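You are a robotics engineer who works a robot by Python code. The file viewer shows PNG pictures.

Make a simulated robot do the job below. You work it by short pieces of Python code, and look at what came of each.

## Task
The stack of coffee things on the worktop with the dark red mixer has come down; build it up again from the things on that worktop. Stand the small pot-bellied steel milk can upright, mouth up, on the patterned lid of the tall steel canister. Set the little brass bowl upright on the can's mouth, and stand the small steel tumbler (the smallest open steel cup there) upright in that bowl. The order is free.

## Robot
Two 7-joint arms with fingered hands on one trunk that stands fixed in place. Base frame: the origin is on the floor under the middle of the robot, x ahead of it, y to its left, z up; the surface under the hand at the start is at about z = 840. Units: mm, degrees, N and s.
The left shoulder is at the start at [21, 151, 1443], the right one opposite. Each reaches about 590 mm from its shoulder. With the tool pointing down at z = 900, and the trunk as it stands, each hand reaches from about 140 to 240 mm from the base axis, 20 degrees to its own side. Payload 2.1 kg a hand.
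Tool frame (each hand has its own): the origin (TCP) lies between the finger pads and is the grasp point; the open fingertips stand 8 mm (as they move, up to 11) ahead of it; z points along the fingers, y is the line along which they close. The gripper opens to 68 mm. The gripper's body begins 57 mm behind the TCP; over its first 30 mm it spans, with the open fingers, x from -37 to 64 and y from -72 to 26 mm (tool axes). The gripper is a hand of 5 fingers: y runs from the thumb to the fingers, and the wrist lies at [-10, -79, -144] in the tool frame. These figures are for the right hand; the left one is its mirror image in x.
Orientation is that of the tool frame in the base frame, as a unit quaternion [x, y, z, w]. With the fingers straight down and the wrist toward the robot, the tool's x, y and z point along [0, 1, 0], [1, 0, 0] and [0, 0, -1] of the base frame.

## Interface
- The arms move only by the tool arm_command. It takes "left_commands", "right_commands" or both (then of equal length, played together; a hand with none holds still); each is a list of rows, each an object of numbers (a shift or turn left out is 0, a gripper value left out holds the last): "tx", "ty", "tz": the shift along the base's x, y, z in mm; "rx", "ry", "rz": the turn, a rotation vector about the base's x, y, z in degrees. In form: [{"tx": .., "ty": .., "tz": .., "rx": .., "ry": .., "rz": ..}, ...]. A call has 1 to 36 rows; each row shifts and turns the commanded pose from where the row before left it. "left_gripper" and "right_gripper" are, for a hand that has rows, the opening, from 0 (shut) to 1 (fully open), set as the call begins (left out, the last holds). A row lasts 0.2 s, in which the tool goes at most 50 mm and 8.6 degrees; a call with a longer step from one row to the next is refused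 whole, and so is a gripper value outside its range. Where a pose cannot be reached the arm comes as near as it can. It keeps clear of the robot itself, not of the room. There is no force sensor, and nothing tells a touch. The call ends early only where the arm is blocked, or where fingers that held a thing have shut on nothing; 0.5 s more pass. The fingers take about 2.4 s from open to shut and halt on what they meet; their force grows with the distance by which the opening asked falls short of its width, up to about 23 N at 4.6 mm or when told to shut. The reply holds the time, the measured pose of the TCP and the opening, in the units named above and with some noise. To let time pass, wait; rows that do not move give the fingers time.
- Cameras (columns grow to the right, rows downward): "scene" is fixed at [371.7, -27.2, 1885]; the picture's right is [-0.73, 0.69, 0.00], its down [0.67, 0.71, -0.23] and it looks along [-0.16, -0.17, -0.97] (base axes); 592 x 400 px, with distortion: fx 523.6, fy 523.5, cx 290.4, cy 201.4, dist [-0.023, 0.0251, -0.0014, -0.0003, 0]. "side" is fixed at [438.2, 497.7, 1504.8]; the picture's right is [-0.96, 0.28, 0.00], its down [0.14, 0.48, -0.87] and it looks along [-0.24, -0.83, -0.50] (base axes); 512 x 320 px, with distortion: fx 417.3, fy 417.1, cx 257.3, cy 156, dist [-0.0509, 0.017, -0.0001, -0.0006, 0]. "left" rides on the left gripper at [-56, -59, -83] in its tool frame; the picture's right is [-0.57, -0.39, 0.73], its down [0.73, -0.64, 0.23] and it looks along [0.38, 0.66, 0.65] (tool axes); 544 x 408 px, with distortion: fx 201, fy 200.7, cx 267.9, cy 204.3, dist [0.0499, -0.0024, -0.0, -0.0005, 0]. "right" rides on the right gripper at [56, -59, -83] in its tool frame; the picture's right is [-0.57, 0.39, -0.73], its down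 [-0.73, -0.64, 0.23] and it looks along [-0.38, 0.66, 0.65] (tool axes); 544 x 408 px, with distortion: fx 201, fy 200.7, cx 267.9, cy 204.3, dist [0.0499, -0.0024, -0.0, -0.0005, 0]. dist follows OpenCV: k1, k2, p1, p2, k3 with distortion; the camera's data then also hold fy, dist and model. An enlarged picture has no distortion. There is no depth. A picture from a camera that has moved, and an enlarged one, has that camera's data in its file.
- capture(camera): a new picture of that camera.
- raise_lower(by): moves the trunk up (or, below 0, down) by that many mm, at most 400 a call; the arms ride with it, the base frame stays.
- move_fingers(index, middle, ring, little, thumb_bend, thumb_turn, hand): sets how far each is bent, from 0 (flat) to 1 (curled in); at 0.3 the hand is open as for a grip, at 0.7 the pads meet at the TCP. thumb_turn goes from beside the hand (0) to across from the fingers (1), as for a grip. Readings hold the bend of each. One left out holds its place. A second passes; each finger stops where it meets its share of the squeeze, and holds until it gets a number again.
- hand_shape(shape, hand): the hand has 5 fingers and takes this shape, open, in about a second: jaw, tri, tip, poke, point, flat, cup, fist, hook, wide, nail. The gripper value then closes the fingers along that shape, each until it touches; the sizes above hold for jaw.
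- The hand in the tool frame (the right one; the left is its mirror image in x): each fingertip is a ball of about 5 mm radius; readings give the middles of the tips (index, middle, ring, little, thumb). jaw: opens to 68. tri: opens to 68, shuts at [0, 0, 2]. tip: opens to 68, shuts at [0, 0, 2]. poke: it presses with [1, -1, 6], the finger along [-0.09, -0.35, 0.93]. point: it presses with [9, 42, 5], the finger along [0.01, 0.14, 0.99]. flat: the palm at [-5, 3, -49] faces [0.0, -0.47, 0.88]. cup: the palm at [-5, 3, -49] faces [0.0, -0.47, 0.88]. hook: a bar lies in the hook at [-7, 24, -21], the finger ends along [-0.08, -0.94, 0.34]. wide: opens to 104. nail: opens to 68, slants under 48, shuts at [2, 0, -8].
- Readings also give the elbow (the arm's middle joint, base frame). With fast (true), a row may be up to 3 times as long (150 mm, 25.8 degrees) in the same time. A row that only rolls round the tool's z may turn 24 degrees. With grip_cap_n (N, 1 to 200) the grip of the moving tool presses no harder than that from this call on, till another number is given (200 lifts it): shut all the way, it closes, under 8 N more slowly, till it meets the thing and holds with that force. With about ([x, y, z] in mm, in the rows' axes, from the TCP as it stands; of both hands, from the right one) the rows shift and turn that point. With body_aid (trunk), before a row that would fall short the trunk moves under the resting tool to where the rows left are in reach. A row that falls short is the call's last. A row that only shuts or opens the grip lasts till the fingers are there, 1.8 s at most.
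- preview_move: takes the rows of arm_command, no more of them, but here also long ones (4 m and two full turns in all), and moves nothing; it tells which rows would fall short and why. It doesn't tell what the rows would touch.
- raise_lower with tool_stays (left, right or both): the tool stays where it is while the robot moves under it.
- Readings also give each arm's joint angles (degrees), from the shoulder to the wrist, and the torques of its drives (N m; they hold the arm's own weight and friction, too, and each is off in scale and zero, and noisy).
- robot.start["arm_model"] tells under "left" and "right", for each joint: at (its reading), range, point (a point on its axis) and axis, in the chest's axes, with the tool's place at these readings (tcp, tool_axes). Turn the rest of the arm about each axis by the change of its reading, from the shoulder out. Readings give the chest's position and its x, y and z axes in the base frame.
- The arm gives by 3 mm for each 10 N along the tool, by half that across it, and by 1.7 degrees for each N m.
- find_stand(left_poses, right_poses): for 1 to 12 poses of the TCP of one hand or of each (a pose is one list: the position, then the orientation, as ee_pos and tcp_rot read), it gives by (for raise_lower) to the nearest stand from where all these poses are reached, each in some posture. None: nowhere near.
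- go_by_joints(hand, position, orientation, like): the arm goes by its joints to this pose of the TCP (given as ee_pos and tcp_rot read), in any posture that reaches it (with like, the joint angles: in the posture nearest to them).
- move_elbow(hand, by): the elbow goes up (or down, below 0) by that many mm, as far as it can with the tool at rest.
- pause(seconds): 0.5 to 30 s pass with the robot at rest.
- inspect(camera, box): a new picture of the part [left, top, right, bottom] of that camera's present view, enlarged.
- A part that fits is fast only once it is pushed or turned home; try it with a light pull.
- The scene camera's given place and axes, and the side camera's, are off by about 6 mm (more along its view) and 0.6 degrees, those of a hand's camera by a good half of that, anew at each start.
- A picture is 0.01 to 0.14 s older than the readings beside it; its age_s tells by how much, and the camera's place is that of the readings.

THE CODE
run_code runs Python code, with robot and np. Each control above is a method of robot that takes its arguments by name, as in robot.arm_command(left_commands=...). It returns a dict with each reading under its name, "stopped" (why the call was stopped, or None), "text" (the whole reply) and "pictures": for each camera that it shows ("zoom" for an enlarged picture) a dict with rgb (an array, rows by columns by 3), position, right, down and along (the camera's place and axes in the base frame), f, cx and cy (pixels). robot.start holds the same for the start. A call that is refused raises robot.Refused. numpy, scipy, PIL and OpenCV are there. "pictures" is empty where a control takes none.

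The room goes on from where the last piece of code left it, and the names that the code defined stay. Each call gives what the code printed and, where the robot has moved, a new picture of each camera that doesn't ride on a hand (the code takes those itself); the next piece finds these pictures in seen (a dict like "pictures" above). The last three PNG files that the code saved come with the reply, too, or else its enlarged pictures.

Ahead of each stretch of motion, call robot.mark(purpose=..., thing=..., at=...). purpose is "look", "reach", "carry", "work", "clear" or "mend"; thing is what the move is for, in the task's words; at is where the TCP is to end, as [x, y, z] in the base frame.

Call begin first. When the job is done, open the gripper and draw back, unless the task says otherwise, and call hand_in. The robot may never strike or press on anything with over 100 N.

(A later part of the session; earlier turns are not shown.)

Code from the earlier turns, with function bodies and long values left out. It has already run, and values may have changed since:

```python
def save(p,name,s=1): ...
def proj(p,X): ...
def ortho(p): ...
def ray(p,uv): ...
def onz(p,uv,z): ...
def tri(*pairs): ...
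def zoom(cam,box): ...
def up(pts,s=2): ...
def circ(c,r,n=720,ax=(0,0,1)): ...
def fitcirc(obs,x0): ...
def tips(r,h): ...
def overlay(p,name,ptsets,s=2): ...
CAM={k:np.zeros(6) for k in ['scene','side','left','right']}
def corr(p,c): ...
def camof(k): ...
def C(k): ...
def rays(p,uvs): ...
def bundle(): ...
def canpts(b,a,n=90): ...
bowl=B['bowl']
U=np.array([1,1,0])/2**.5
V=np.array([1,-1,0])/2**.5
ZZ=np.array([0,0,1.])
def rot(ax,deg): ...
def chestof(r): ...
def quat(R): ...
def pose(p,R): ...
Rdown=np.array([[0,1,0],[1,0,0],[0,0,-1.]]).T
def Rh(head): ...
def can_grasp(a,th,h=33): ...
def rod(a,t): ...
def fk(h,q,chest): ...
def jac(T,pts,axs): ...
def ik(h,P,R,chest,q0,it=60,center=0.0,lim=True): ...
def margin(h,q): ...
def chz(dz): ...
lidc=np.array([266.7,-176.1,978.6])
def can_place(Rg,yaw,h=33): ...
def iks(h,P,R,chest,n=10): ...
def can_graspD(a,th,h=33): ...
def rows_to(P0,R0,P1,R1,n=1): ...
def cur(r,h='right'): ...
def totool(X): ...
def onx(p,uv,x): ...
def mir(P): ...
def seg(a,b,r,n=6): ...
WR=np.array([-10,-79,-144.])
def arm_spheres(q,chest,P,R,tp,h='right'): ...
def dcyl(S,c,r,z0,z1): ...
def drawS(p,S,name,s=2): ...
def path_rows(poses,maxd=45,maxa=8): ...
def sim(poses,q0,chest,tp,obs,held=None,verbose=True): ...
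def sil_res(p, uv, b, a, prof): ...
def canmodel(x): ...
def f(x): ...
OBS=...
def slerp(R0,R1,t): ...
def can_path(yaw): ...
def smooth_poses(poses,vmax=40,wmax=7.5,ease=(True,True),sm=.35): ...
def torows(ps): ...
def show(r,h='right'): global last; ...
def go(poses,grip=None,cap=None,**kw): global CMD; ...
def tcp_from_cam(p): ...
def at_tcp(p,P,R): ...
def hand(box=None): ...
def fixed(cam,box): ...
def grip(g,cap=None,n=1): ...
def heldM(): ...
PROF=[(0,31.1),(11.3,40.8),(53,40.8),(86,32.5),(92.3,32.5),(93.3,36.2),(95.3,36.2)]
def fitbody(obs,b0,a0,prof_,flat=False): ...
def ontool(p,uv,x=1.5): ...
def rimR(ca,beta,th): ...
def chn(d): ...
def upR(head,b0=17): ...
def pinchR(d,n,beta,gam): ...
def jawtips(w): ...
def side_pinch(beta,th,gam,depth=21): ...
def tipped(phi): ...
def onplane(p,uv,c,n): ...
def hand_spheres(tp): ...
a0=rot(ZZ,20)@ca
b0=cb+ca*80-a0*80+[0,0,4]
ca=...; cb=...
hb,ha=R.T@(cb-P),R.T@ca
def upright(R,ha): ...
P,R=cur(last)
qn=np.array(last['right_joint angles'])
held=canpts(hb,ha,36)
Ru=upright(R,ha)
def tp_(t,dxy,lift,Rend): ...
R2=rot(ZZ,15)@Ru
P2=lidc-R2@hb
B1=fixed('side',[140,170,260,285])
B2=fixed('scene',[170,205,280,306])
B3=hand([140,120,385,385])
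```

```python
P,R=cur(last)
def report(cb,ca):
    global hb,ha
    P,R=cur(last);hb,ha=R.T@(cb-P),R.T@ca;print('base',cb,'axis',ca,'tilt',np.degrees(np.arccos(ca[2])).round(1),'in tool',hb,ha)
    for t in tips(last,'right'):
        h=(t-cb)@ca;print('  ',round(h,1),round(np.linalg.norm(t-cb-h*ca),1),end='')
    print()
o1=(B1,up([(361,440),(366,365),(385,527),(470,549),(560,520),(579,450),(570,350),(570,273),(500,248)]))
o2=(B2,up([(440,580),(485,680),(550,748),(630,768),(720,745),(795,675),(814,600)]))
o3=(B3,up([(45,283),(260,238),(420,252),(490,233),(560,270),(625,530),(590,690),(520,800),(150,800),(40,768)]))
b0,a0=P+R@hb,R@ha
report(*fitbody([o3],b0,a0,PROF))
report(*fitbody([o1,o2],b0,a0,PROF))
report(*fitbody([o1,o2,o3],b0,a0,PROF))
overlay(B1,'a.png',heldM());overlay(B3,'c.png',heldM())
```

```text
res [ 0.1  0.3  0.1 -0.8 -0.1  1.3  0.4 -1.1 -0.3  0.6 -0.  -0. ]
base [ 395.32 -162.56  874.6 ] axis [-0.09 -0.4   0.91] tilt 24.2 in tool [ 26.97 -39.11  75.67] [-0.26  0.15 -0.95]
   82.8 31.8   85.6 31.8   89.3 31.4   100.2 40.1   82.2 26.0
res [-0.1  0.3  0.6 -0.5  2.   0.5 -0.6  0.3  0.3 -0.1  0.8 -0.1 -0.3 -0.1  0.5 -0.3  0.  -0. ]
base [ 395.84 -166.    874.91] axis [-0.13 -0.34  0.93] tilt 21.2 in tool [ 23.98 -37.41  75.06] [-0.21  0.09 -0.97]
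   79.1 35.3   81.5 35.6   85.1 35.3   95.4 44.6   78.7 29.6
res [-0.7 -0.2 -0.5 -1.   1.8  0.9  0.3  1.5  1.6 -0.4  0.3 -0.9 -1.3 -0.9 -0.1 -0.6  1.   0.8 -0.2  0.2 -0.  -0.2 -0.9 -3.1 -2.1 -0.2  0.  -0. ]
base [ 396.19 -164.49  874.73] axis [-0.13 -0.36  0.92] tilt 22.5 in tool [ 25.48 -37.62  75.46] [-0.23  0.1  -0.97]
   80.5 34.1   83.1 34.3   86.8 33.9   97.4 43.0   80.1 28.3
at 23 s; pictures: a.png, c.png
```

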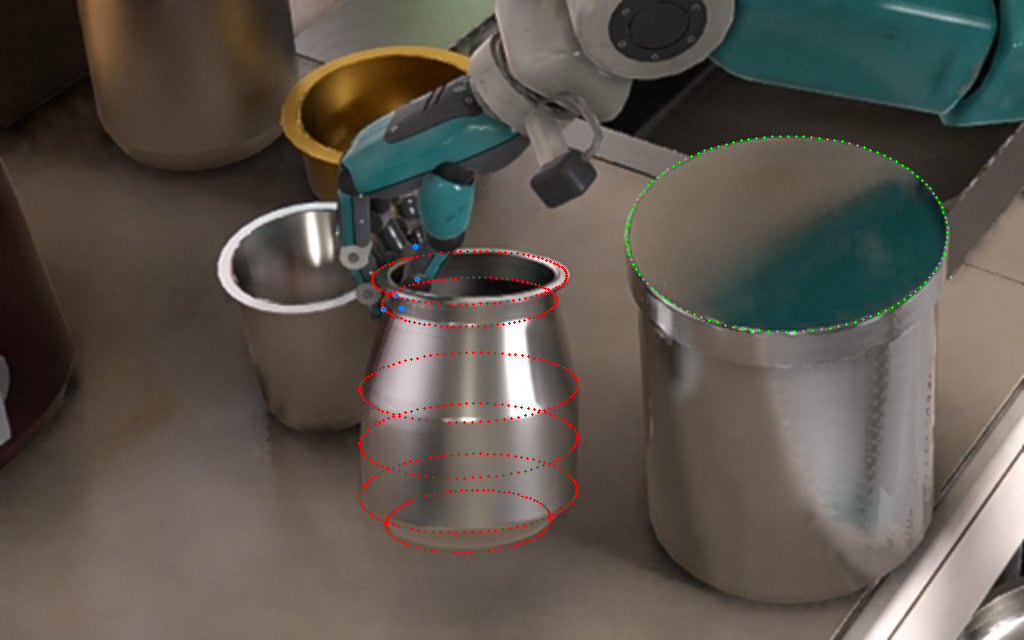

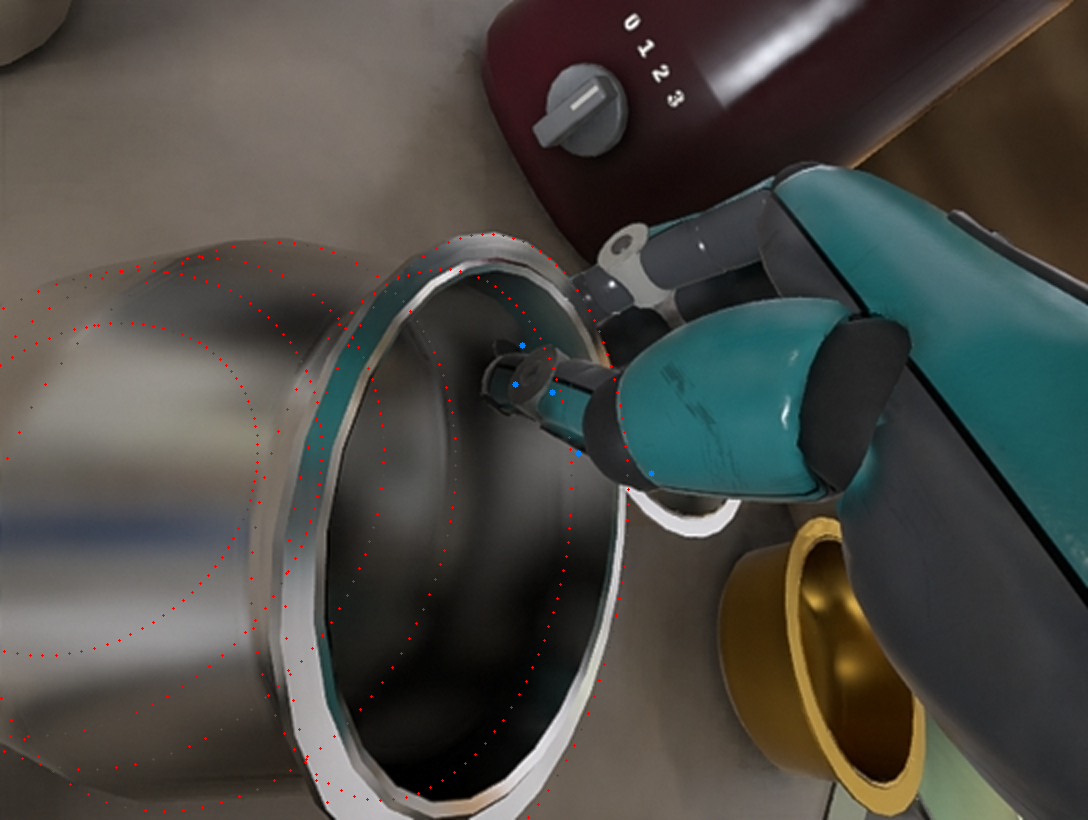

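```python
B4=hand([140,120,385,385]);print('diff',np.abs(B4['rgb'].astype(float)-B3['rgb'])[100:400,0:320].mean())
P,R=cur(last);qn=np.array(last['right_joint angles']);held=canpts(hb,ha,36)
Ru=upright(R,ha);h0=np.degrees(np.arctan2(Ru[1,1],Ru[0,1]));print(h0)
def at_base(b,Rt): return np.asarray(b,float)-Rt@hb,Rt
b0=P+R@hb
for hd in [70,85,100]:
    R2=rot(ZZ,hd-h0)@Ru
    seq=[(P,R),at_base([396,-172,930],rot(ZZ,(hd-h0)*.25)@slerp(R,Ru,.6)),at_base([390,-180,1000],rot(ZZ,(hd-h0)*.6)@Ru),at_base([345,-180,1005],rot(ZZ,(hd-h0)*.85)@Ru),at_base(lidc+[0,0,18],R2),at_base(lidc,R2),at_base(lidc+[0,0,40],R2)]
    print(hd,robot.preview_move(right_commands=path_rows(seq,200,12))['text'].split('\n')[0])
    sim(seq,qn,chn(0),last['right_fingertips'],{k:OBS[k] for k in('canister','tum','mixer')},held)
```

```text
diff 2.862517361111111
-17.963748555198574
70 every row is in reach
0 [ 33.  23. -10.  98.  18. -81.   8.] err 0.0 elb [ 154. -229. 1055.] {'canister': (22.7, 0.17, array([  6., -72.,  22.]))}
1 [ 44.  29. -12. 103.  41. -89. -16.] err 0.0 elb [ 176. -251. 1089.] {'canister': (23.1, 0.57, array([ 36., -74.,  57.]))}
2 [ 37.  35.  -6. 112.  62. -94. -30.] err 0.0 elb [ 154. -271. 1083.] {'canister': (24.8, 0.6, array([ 49., -57.,  68.]))}
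3 [ 19.  39.   7. 133.  77. -97. -32.] err 0.0 elb [ 102. -290. 1065.] {'canister': (18.0, 1.0, array([ 25., -69.,  72.]))}
4 [ 14.  38.   8. 132.  74. -95. -36.] err 0.0 elb [  90. -286. 1057.] {'canister': (0.0, 1.0, array([ 25., -69.,  72.]))}
5 [  25.   41.    7.  133.   80. -100.  -28.] err 0.0 elb [ 117. -293. 1077.] {'canister': (13.3, 0.33, array([ 25., -69.,  72.]))}
85 every row is in reach
0 [ 33.  24. -11.  97.  22. -80.   5.] err 0.0 elb [ 154. -233. 1057.] {'canister': (22.7, 0.17, array([  6., -72.,  22.]))}
1 [ 45.  31. -12. 100.  49. -88. -24.] err 0.0 elb [ 176. -256. 1093.] {'canister': (23.1, 0.5, array([ 36., -74.,  57.]))}
2 [ 39.  36.  -7. 107.  72. -95. -41.] err 0.0 elb [ 157. -275. 1090.] {'canister': (24.8, 0.67, array([ 52., -52.,  68.]))}
3 [ 22.  41.   5. 127.  87. -99. -45.] err 0.0 elb [ 108. -294. 1072.] {'canister': (18.0, 1.0, array([ 25., -69.,  72.]))}
4 [ 18.  40.   6. 127.  85. -97. -48.] err 0.0 elb [  97. -291. 1064.] {'canister': (-0.0, 1.0, array([ 25., -69.,  72.]))}
5 [  28.   42.    5.  127.   90. -101.  -40.] err 0.0 elb [ 122. -296. 1083.] {'canister': (13.3, 0.33, array([ 25., -69.,  72.]))}
100 every row is in reach
0 [ 34.  25. -11.  96.  25. -79.   2.] err 0.0 elb [ 155. -236. 1059.] {'canister': (22.5, 0.14, array([  6., -72.,  22.])), 'tum': (44.9, 0.14, array([-17.,  -7.,  34.]))}
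1 [ 46.  32. -13.  97.  57. -88. -33.] err 0.0 elb [ 177. -260. 1097.] {'canister': (22.4, 0.56, array([ 43., -71.,  56.]))}
2 [ 42.  36.  -8. 102.  80. -98. -53.] err 0.0 elb [ 163. -276. 1097.] {'canister': (24.8, 0.67, array([ 54., -47.,  68.]))}
3 [  26.   42.    2.  122.   96. -103.  -56.] err 0.0 elb [ 118. -295. 1079.] {'canister': (18.0, 1.0, array([ 25., -69.,  72.]))}
4 [  22.   41.    2.  121.   93. -102.  -60.] err 0.0 elb [ 108. -293. 1071.] {'canister': (0.0, 1.0, array([ 25., -69.,  72.]))}
5 [  31.   42.    1.  121.   99. -105.  -52.] err 0.0 elb [ 130. -296. 1089.] {'canister': (13.3, 0.33, array([ 25., -69.,  72.]))}
at 23 s; pictures: scene, side, 194_zoom.png
```

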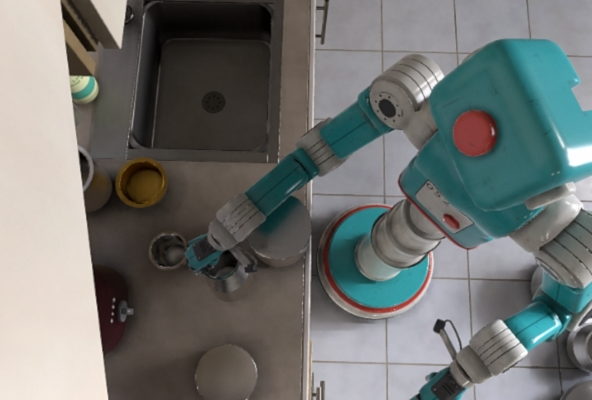

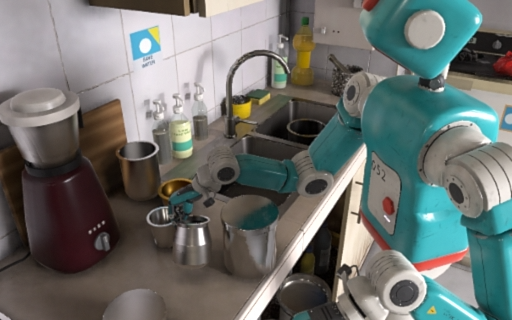

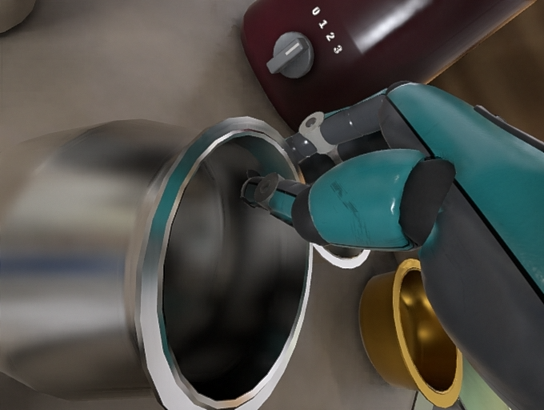

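```python
hd=70;R2=rot(ZZ,hd-h0)@Ru
seq=[at_base([396,-172,930],rot(ZZ,(hd-h0)*.25)@slerp(R,Ru,.6)),at_base([390,-180,1000],rot(ZZ,(hd-h0)*.6)@Ru),at_base([345,-180,1005],rot(ZZ,(hd-h0)*.85)@Ru),at_base(lidc+[0,0,18],R2)]
robot.mark(purpose='carry',thing='small pot-bellied steel milk can',at=[float(x) for x in at_base(lidc,R2)[0]])
r=go(seq,vmax=28,wmax=7.5)
print(proj(C('si_can')|{}, lidc), proj(corr(seen['side'],CAM['side']),[lidc,lidc+[0,0,200]]),proj(corr(seen['scene'],CAM['scene']),[lidc,lidc+[0,0,200]]))
SIB=[200,140,300,232];SCB=[225,175,330,270]
B1=fixed('side',SIB);B2=fixed('scene',SCB);B3=hand([110,120,385,400])
overlay(B1,'a.png',heldM());overlay(B2,'b.png',heldM());overlay(B3,'c.png',heldM())
```

```text
16 rows
t 26.8 stopped None pos [281.3, -150.1, 1080.9] w 0.0 q [19.2, 38.6, 8.1, 134.3, 76.9, -97.9, -31.1] elb [103.0, -291.4, 1062.0] chest [12.9, -0.2, 1217.5]
  tips [[4.1, 4.5, 1.9], [-6.9, 1.6, 1.8], [-17.1, -4.9, -2.7], [-28.4, 0.1, -8.2], [1.0, -1.9, 2.4]] bend [0.7, 0.72, 0.74, 0.72, 0.71, 1.0] tq [3.56, 2.91, 1.14, 0.65, 0.12, 0.28, 0.06]
  vs cmd [-2.1  1.1  1.5] [ 0.5 -0.1 -0.1]
[[319.58  75.9 ]] [[249.31 211.23]
 [248.42 123.98]] [[277.86 225.56]
 [274.32 197.89]]
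at 27 s; pictures: scene, side, a.png, b.png, c.png
```

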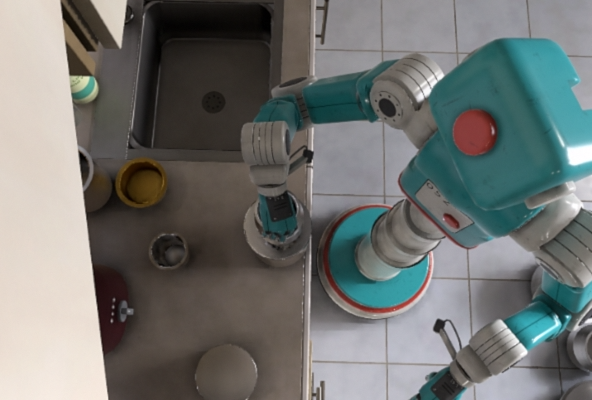

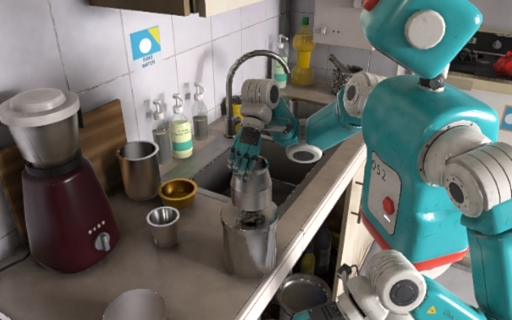

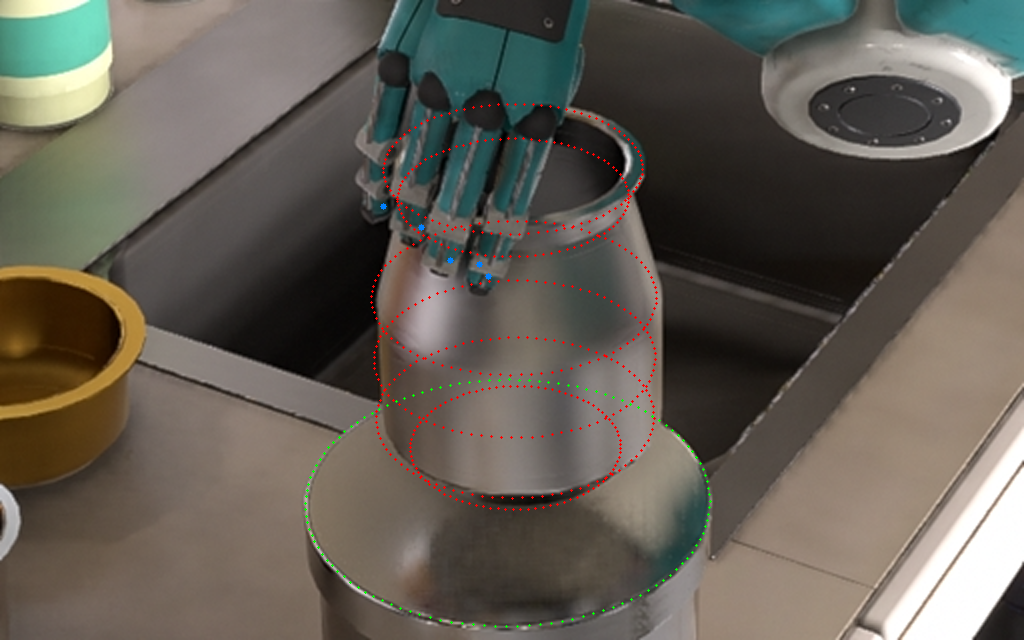

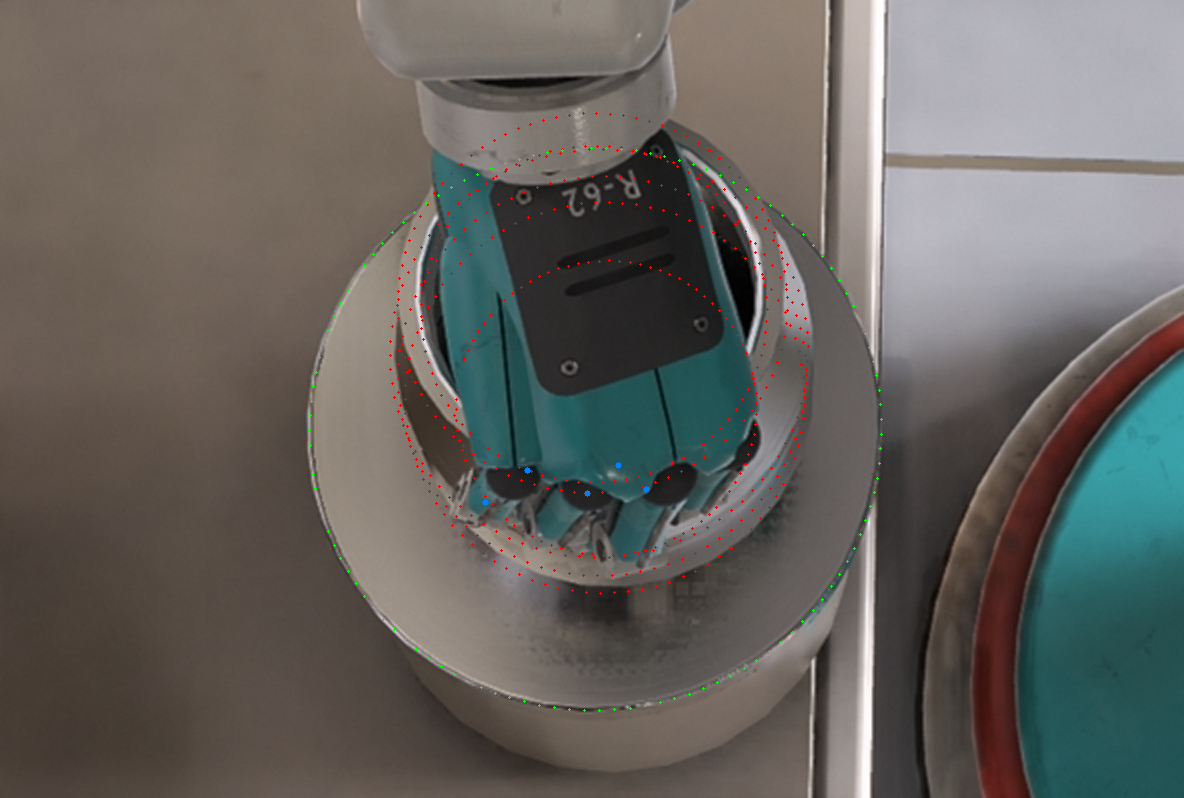

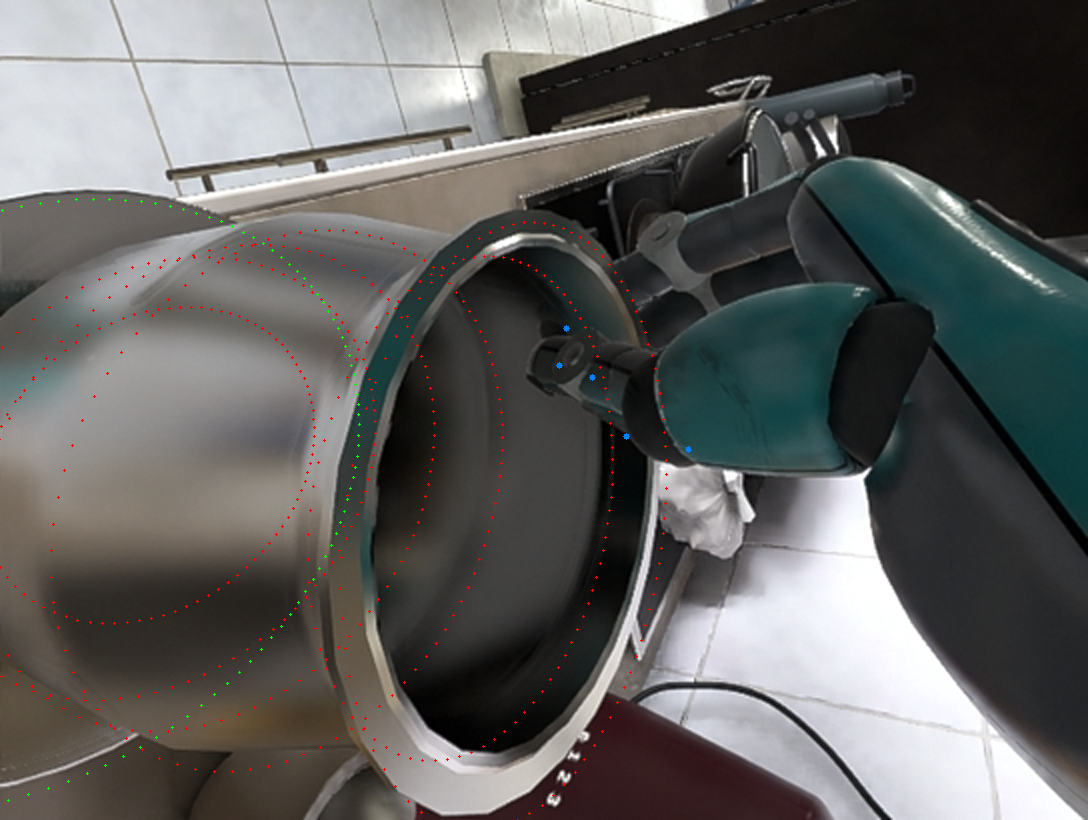

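```python
P,R=cur(last)
o1=(B1,up([(379,330),(382,400),(390,245),(663,330),(663,400),(650,240),(644,168),(610,118),(430,479),(520,504),(610,480)]))
o2=(B2,up([(398,380),(435,500),(520,568),(610,587),(700,563),(790,475),(815,370),(800,260),(715,148),(417,215)]))
report(*fitbody([o1,o2],P+R@hb,R@ha,PROF))
o3=(B3,up([(90,254),(320,213),(520,209),(610,258),(658,490),(625,650),(560,765),(460,816),(200,749),(60,700)]))
sv=(hb,ha);report(*fitbody([o3],P+R@hb,R@ha,PROF));hb,ha=sv
overlay(B1,'a.png',heldM());overlay(B2,'b.png',heldM());save(B1,'c.png',2)
```

```text
res [-0.1  0.1 -0.5  0.4  0.5  0.5 -0.4  0.3  0.5 -0.5  0.5  0.1  2.2  0.8  0.2 -0.6 -0.6  0.3  0.9 -0.6  0.2 -0.  -0. ]
base [ 262.38 -173.64  998.66] axis [ 0.01 -0.03  1.  ] tilt 1.6 in tool [ 27.64 -37.75  74.07] [-0.25  0.09 -0.96]
   79.4 35.4   81.9 35.4   88.2 34.6   96.8 44.5   79.1 29.7
res [ 0.2 -0.3  0.1 -0.3  0.1  0.2  0.1  0.1 -1.2  0.3  0.  -0. ]
base [ 260.43 -171.68  998.03] axis [ 0.03 -0.02  1.  ] tilt 2.2 in tool [ 30.26 -36.66  74.22] [-0.27  0.1  -0.96]
   80.5 33.7   83.2 34.2   89.6 33.9   98.4 43.7   80.2 28.2
at 27 s; pictures: a.png, b.png, c.png
```

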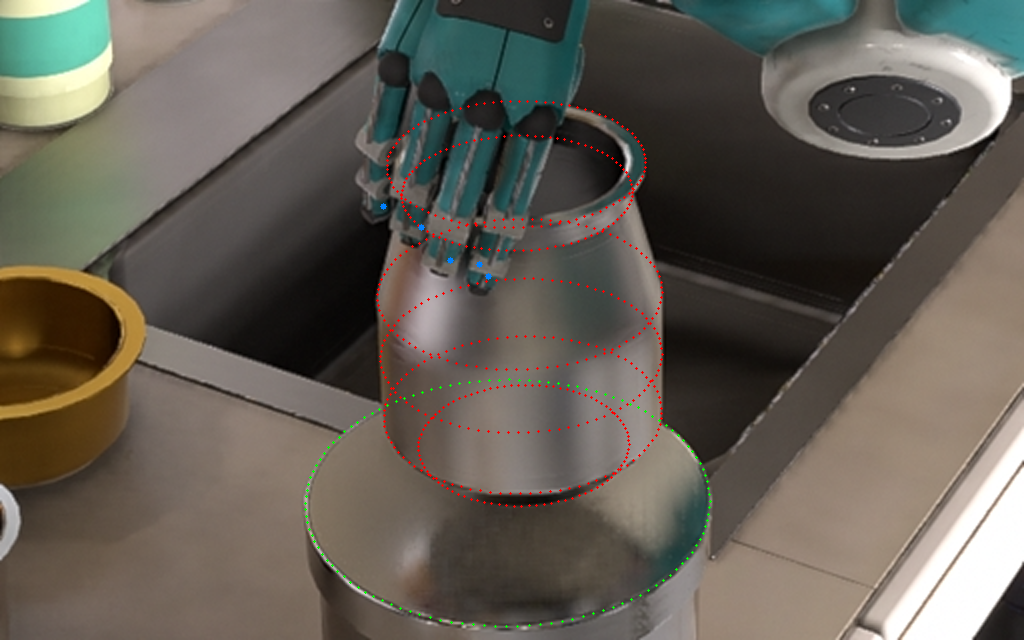

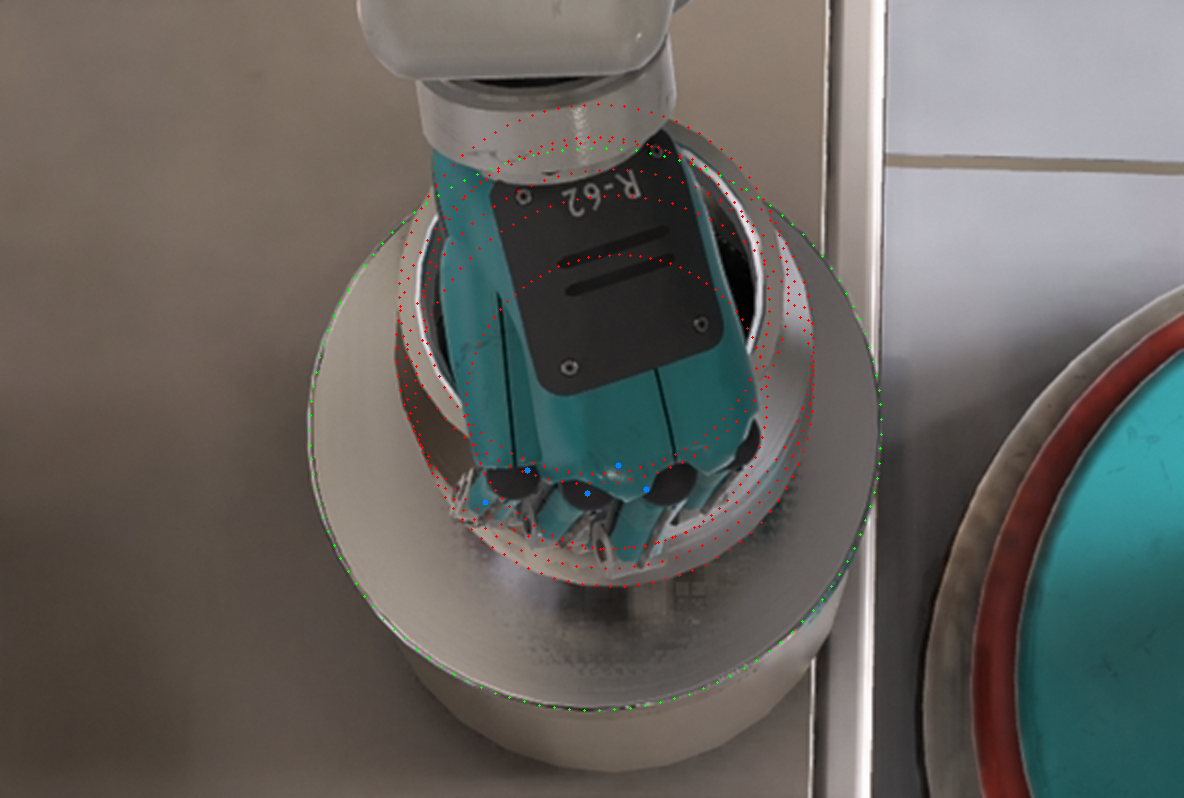

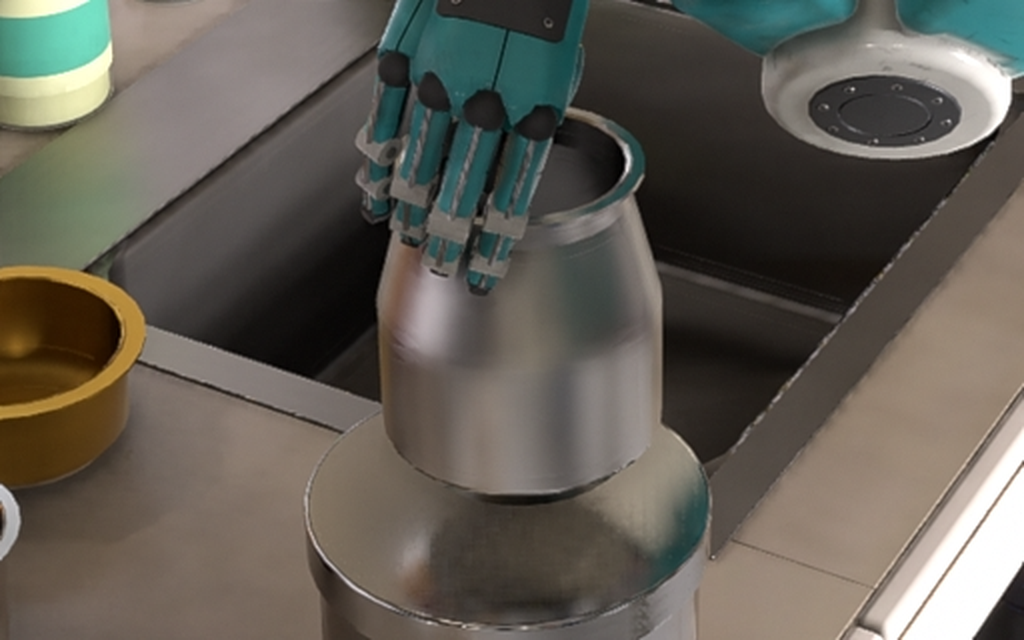

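```python
P,R=cur(last);CMD=(P,R)
R2=upright(R,ha)
r=go([at_base(lidc+[0,0,6],R2),at_base(lidc+[0,0,-.8],R2)],vmax=6)
B1=fixed('side',SIB);B2=fixed('scene',SCB);B4=hand([110,120,385,400])
P,R=cur(last);print(P+R@hb)
overlay(B1,'a.png',heldM());overlay(B2,'b.png',heldM());overlay(B4,'c.png',heldM())
```

```text
6 rows
t 28.4 stopped None pos [286.0, -152.4, 1061.1] w 0.0 q [14.9, 37.9, 6.6, 133.6, 72.3, -94.7, -35.7] elb [92.0, -287.3, 1052.1] chest [12.9, -0.0, 1217.5]
  tips [[4.1, 4.5, 1.9], [-6.9, 1.6, 1.8], [-17.4, -4.6, -2.6], [-28.4, 0.1, -8.2], [1.0, -1.9, 2.4]] bend [0.7, 0.72, 0.74, 0.72, 0.71, 0.99] tq [2.15, 2.88, 1.17, 0.87, 0.1, 0.18, -0.01]
  vs cmd [ 1.2 -1.9  1.5] [-0.2 -0.1  0.2]
[ 268.1  -178.41  979.38]
at 28 s; pictures: scene, side, a.png, b.png, c.png
```

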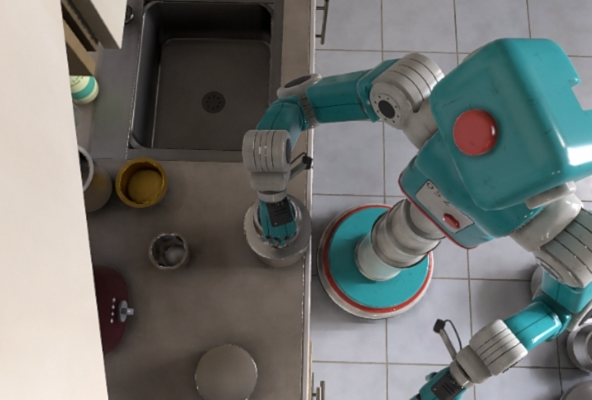

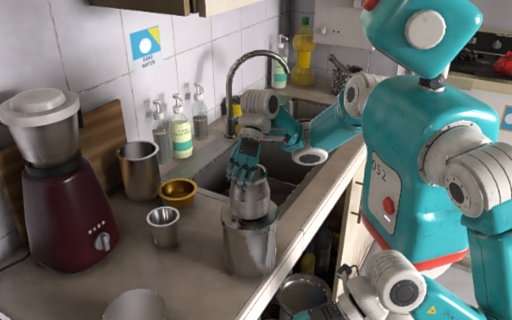

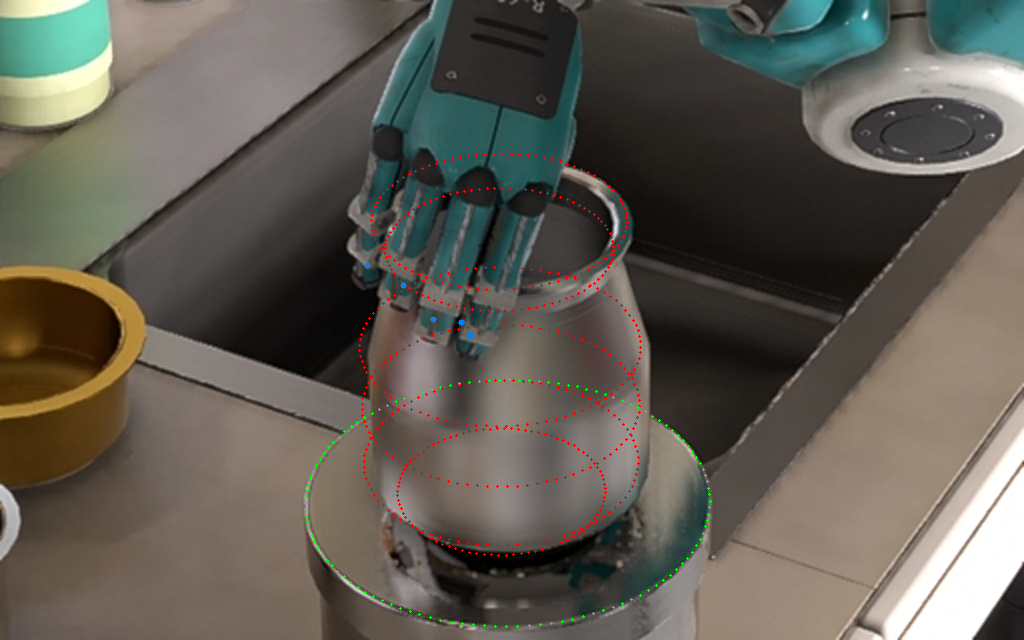

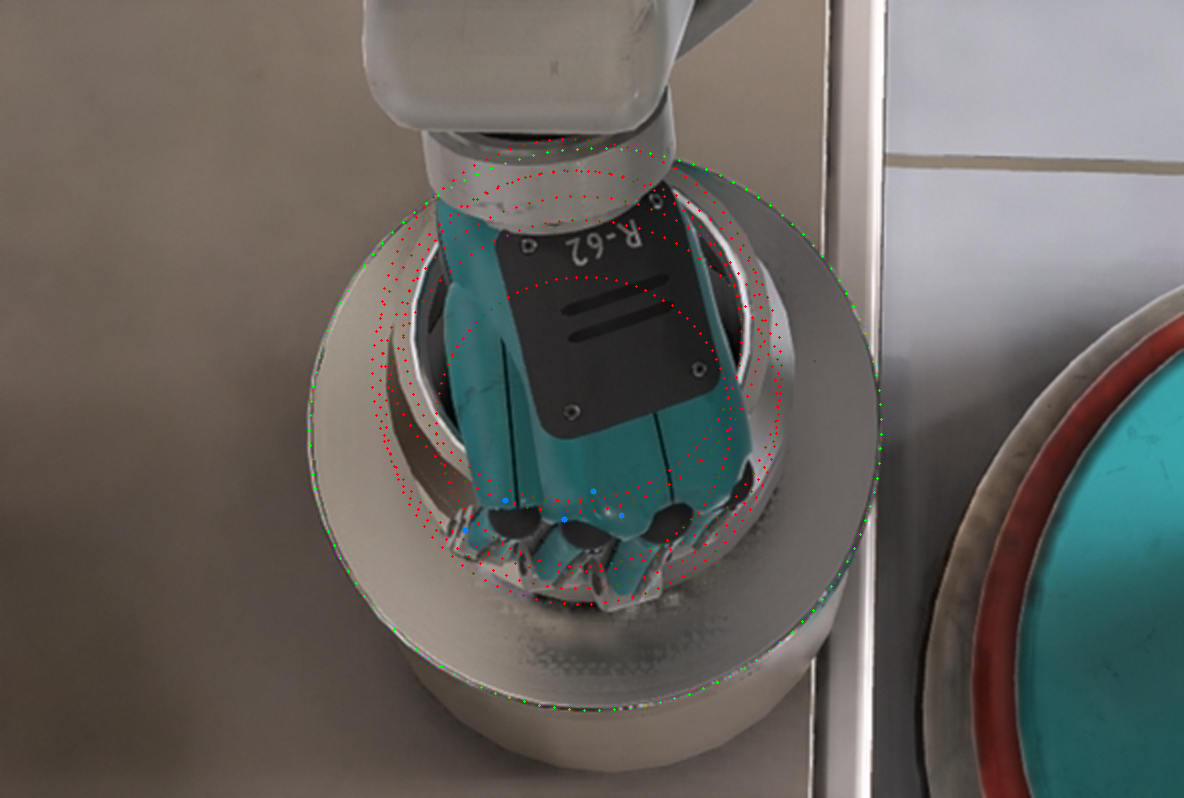

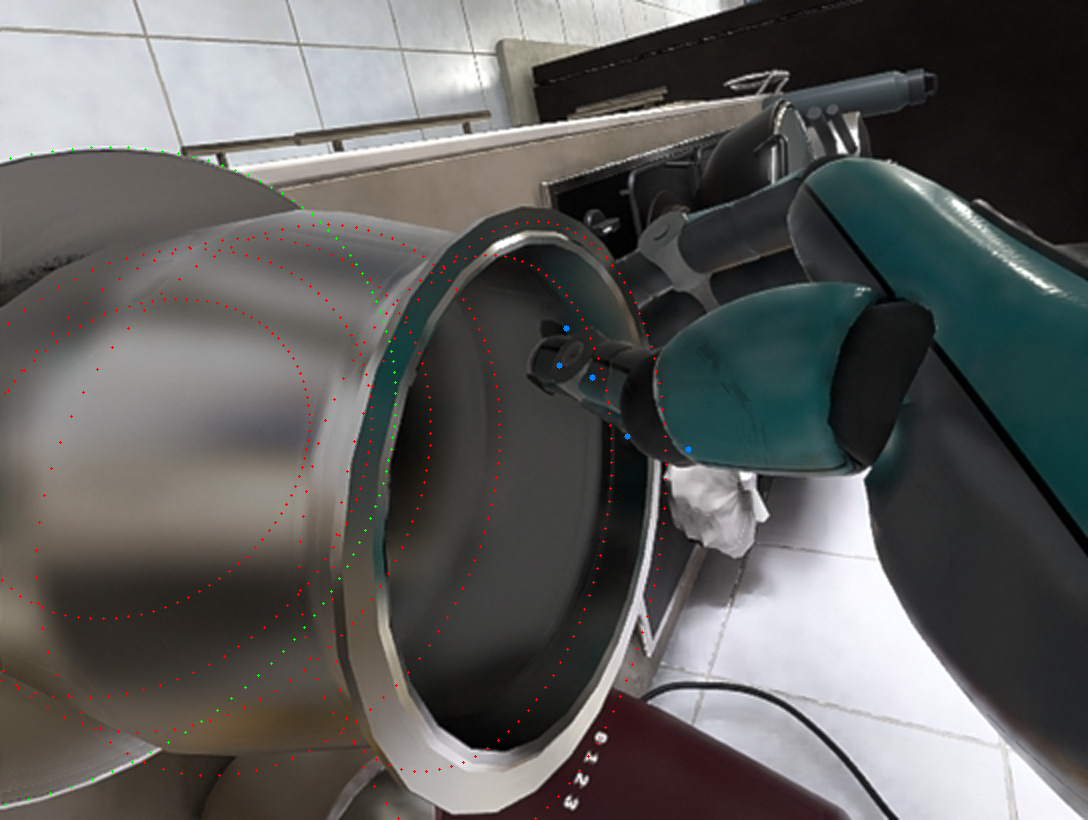

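```python
OBS['can']=(lidc,41,978,1074)
bowlc=np.array([bowl[0],bowl[1],bowl[2]])
def bowl_grasp(head,tilt,depth=24):
    R=rot(ZZ,head)@rot([0,1,0],-tilt)@Rdown;n=rot(ZZ,head)@[1.,0,0]
    return bowlc-ZZ*depth-n*43.3-R@[-9,-1,2],R
Pb,Rb=bowl_grasp(-38,4);print(Pb)
P,R=cur(last);qn=np.array(last['right_joint angles'])
Pbp=Pb+[0,0,50]
seq=[(P,R),(P+[0,0,48],R),(np.array([345,-250,1100.]),slerp(R,Rb,.35)),(np.array([358,-380,985.]),slerp(R,Rb,.85)),(Pbp,Rb)]
sim(seq+[(Pb,Rb)],qn,chn(0),jawtips(28),OBS)
pv=robot.preview_move(right_commands=torows(smooth_poses(seq+[(Pb,Rb)])))['text'];print(pv)
if pv.startswith('every'):
    robot.mark(purpose='clear',thing='small pot-bellied steel milk can',at=[float(x) for x in seq[1][0]])
    r=grip(28/104)
    B1=fixed('side',SIB);B4=hand([110,120,385,400]);overlay(B1,'a.png',heldM());overlay(B4,'b.png',heldM())
```

```text
[ 367.33 -409.33  862.5 ]
0 [  29.   41.    6.  132.   80. -101.  -27.] err 0.0 elb [ 124. -294. 1082.] {'can': (-11.5, 0.25, array([  0., -19.,   3.]))}
1 [ 26.  44.  14. 116.  61. -94. -18.] err 0.0 elb [ 113. -304. 1085.] {'can': (20.6, 0.38, array([ -0., -19.,   3.]))}
2 [ 15.  34.  22.  92.  24. -73.   2.] err 0.0 elb [  92. -278. 1051.] {'can': (41.8, 0.58, array([ 59., -65., -89.]))}
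3 [ 22.  29.  20.  68.  10. -57.  12.] err 0.0 elb [ 115. -261. 1049.] {'bowl': (18.8, 1.0, array([-7., 19.,  5.]))}
4 [ 25.  27.  19.  51.   9. -42.  11.] err 0.0 elb [ 126. -255. 1051.] {'bowl': (-27.3, 1.0, array([-18.,  19.,   2.])), 'top': (13.2, 1.0, array([ -0., -19.,   3.]))}
every row is in reach
right fingertips at the last pose, as now bent (base frame): [[374.0, -409.0, 858.0], [364.0, -415.0, 858.0], [354.0, -420.0, 862.0], [350.0, -431.0, 868.0], [366.0, -407.0, 858.0]]
t 29.7 stopped None pos [286.3, -151.5, 1058.9] w 28.8 q [14.7, 38.0, 6.7, 133.6, 72.4, -94.7, -35.8] elb [89.5, -286.7, 1055.5] chest [13.0, -0.1, 1217.5]
  tips [[4.0, 18.9, 2.4], [-7.7, 18.2, 3.1], [-17.6, 18.6, 0.3], [-28.5, 20.3, -8.4], [0.2, -19.9, 1.8]] bend [0.54, 0.54, 0.54, 0.54, 0.5, 1.0] tq [2.93, 2.42, 1.13, 0.91, 0.07, 0.23, 0.02]
  vs cmd [ 1.5 -1.  -0.7] [-0.2 -0.1  0.2]
at 30 s; pictures: scene, side, a.png, b.png
```

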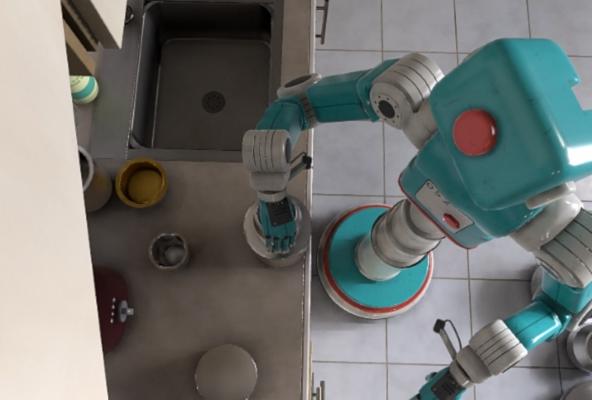

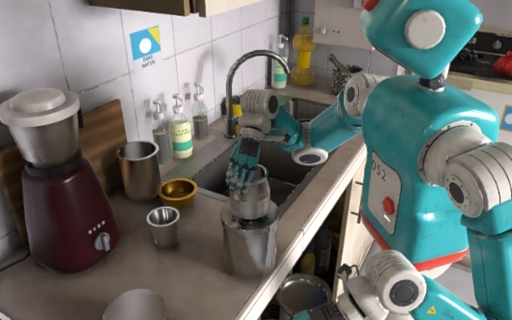

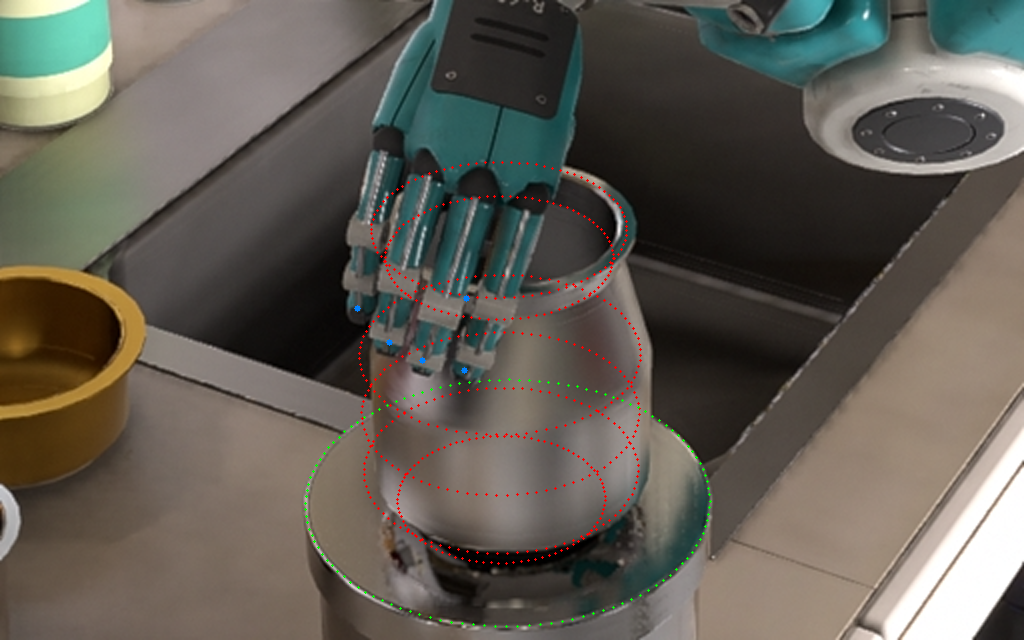

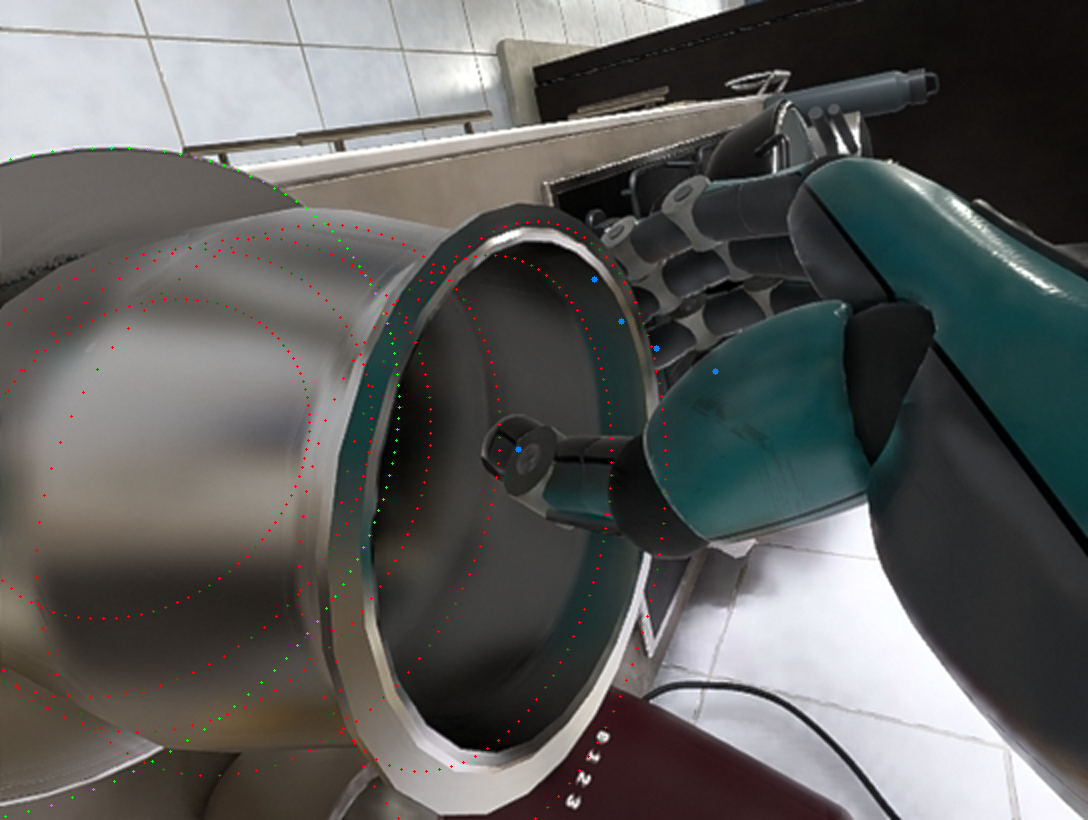

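```python
CMD=(CMD[0]+[1.3,-1.3,.4],CMD[1])
go([(CMD[0]+[0,0,48],CMD[1])],vmax=22,ease=(True,False))
robot.mark(purpose='reach',thing='little brass bowl',at=[float(x) for x in Pb])
r=go(seq[2:],vmax=40,wmax=8)
BPROF=[(0,37),(6,43),(41.5,44.5),(42.5,51.7),(44.5,51.7)]
def bowlpts(b,a,n=120): return np.vstack([circ(b+a*h,r_,n,a) for h,r_ in [BPROF[0],BPROF[1],BPROF[-1]]])
M=[bowlpts(bowlc-ZZ*44.5,ZZ),canpts(lidc,ZZ),tips(last,'right')]
B1=fixed('side',[140,150,230,215]);B2=fixed('scene',[105,145,205,220]);B3=hand([170,130,360,330])
overlay(B1,'a.png',M);overlay(B2,'b.png',M);overlay(B3,'c.png',M)
```

```text
4 rows
t 30.9 stopped None pos [287.2, -151.6, 1106.1] w 28.8 q [27.5, 43.9, 4.1, 133.8, 81.1, -97.9, -25.9] elb [118.6, -303.0, 1083.3] chest [13.2, -0.1, 1217.7]
  tips [[4.0, 18.9, 2.4], [-7.7, 18.2, 3.1], [-17.6, 18.6, 0.3], [-28.5, 20.3, -8.4], [0.2, -19.9, 1.8]] bend [0.54, 0.54, 0.54, 0.54, 0.5, 1.0] tq [2.7, 2.62, 1.55, 0.62, 0.07, 0.26, 0.02]
  vs cmd [ 1.1  0.2 -1.9] [-0.4 -0.2  0.2]
16 rows
t 34.8 stopped None pos [366.8, -408.6, 911.1] w 28.8 q [19.6, 30.2, 17.9, 70.5, 12.0, -57.2, 15.1] elb [107.1, -267.4, 1047.4] chest [13.2, -0.5, 1217.7]
  tips [[4.0, 18.9, 2.4], [-7.7, 18.2, 3.1], [-17.6, 18.6, 0.3], [-28.5, 20.3, -8.4], [0.2, -19.9, 1.8]] bend [0.54, 0.54, 0.54, 0.54, 0.5, 1.0] tq [3.93, 3.74, 0.45, 1.76, -0.08, 0.31, -0.02]
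  vs cmd [-0.5  0.7 -1.4] [0.2 0.  0.3]
at 35 s; pictures: scene, side, a.png, b.png, c.png
```

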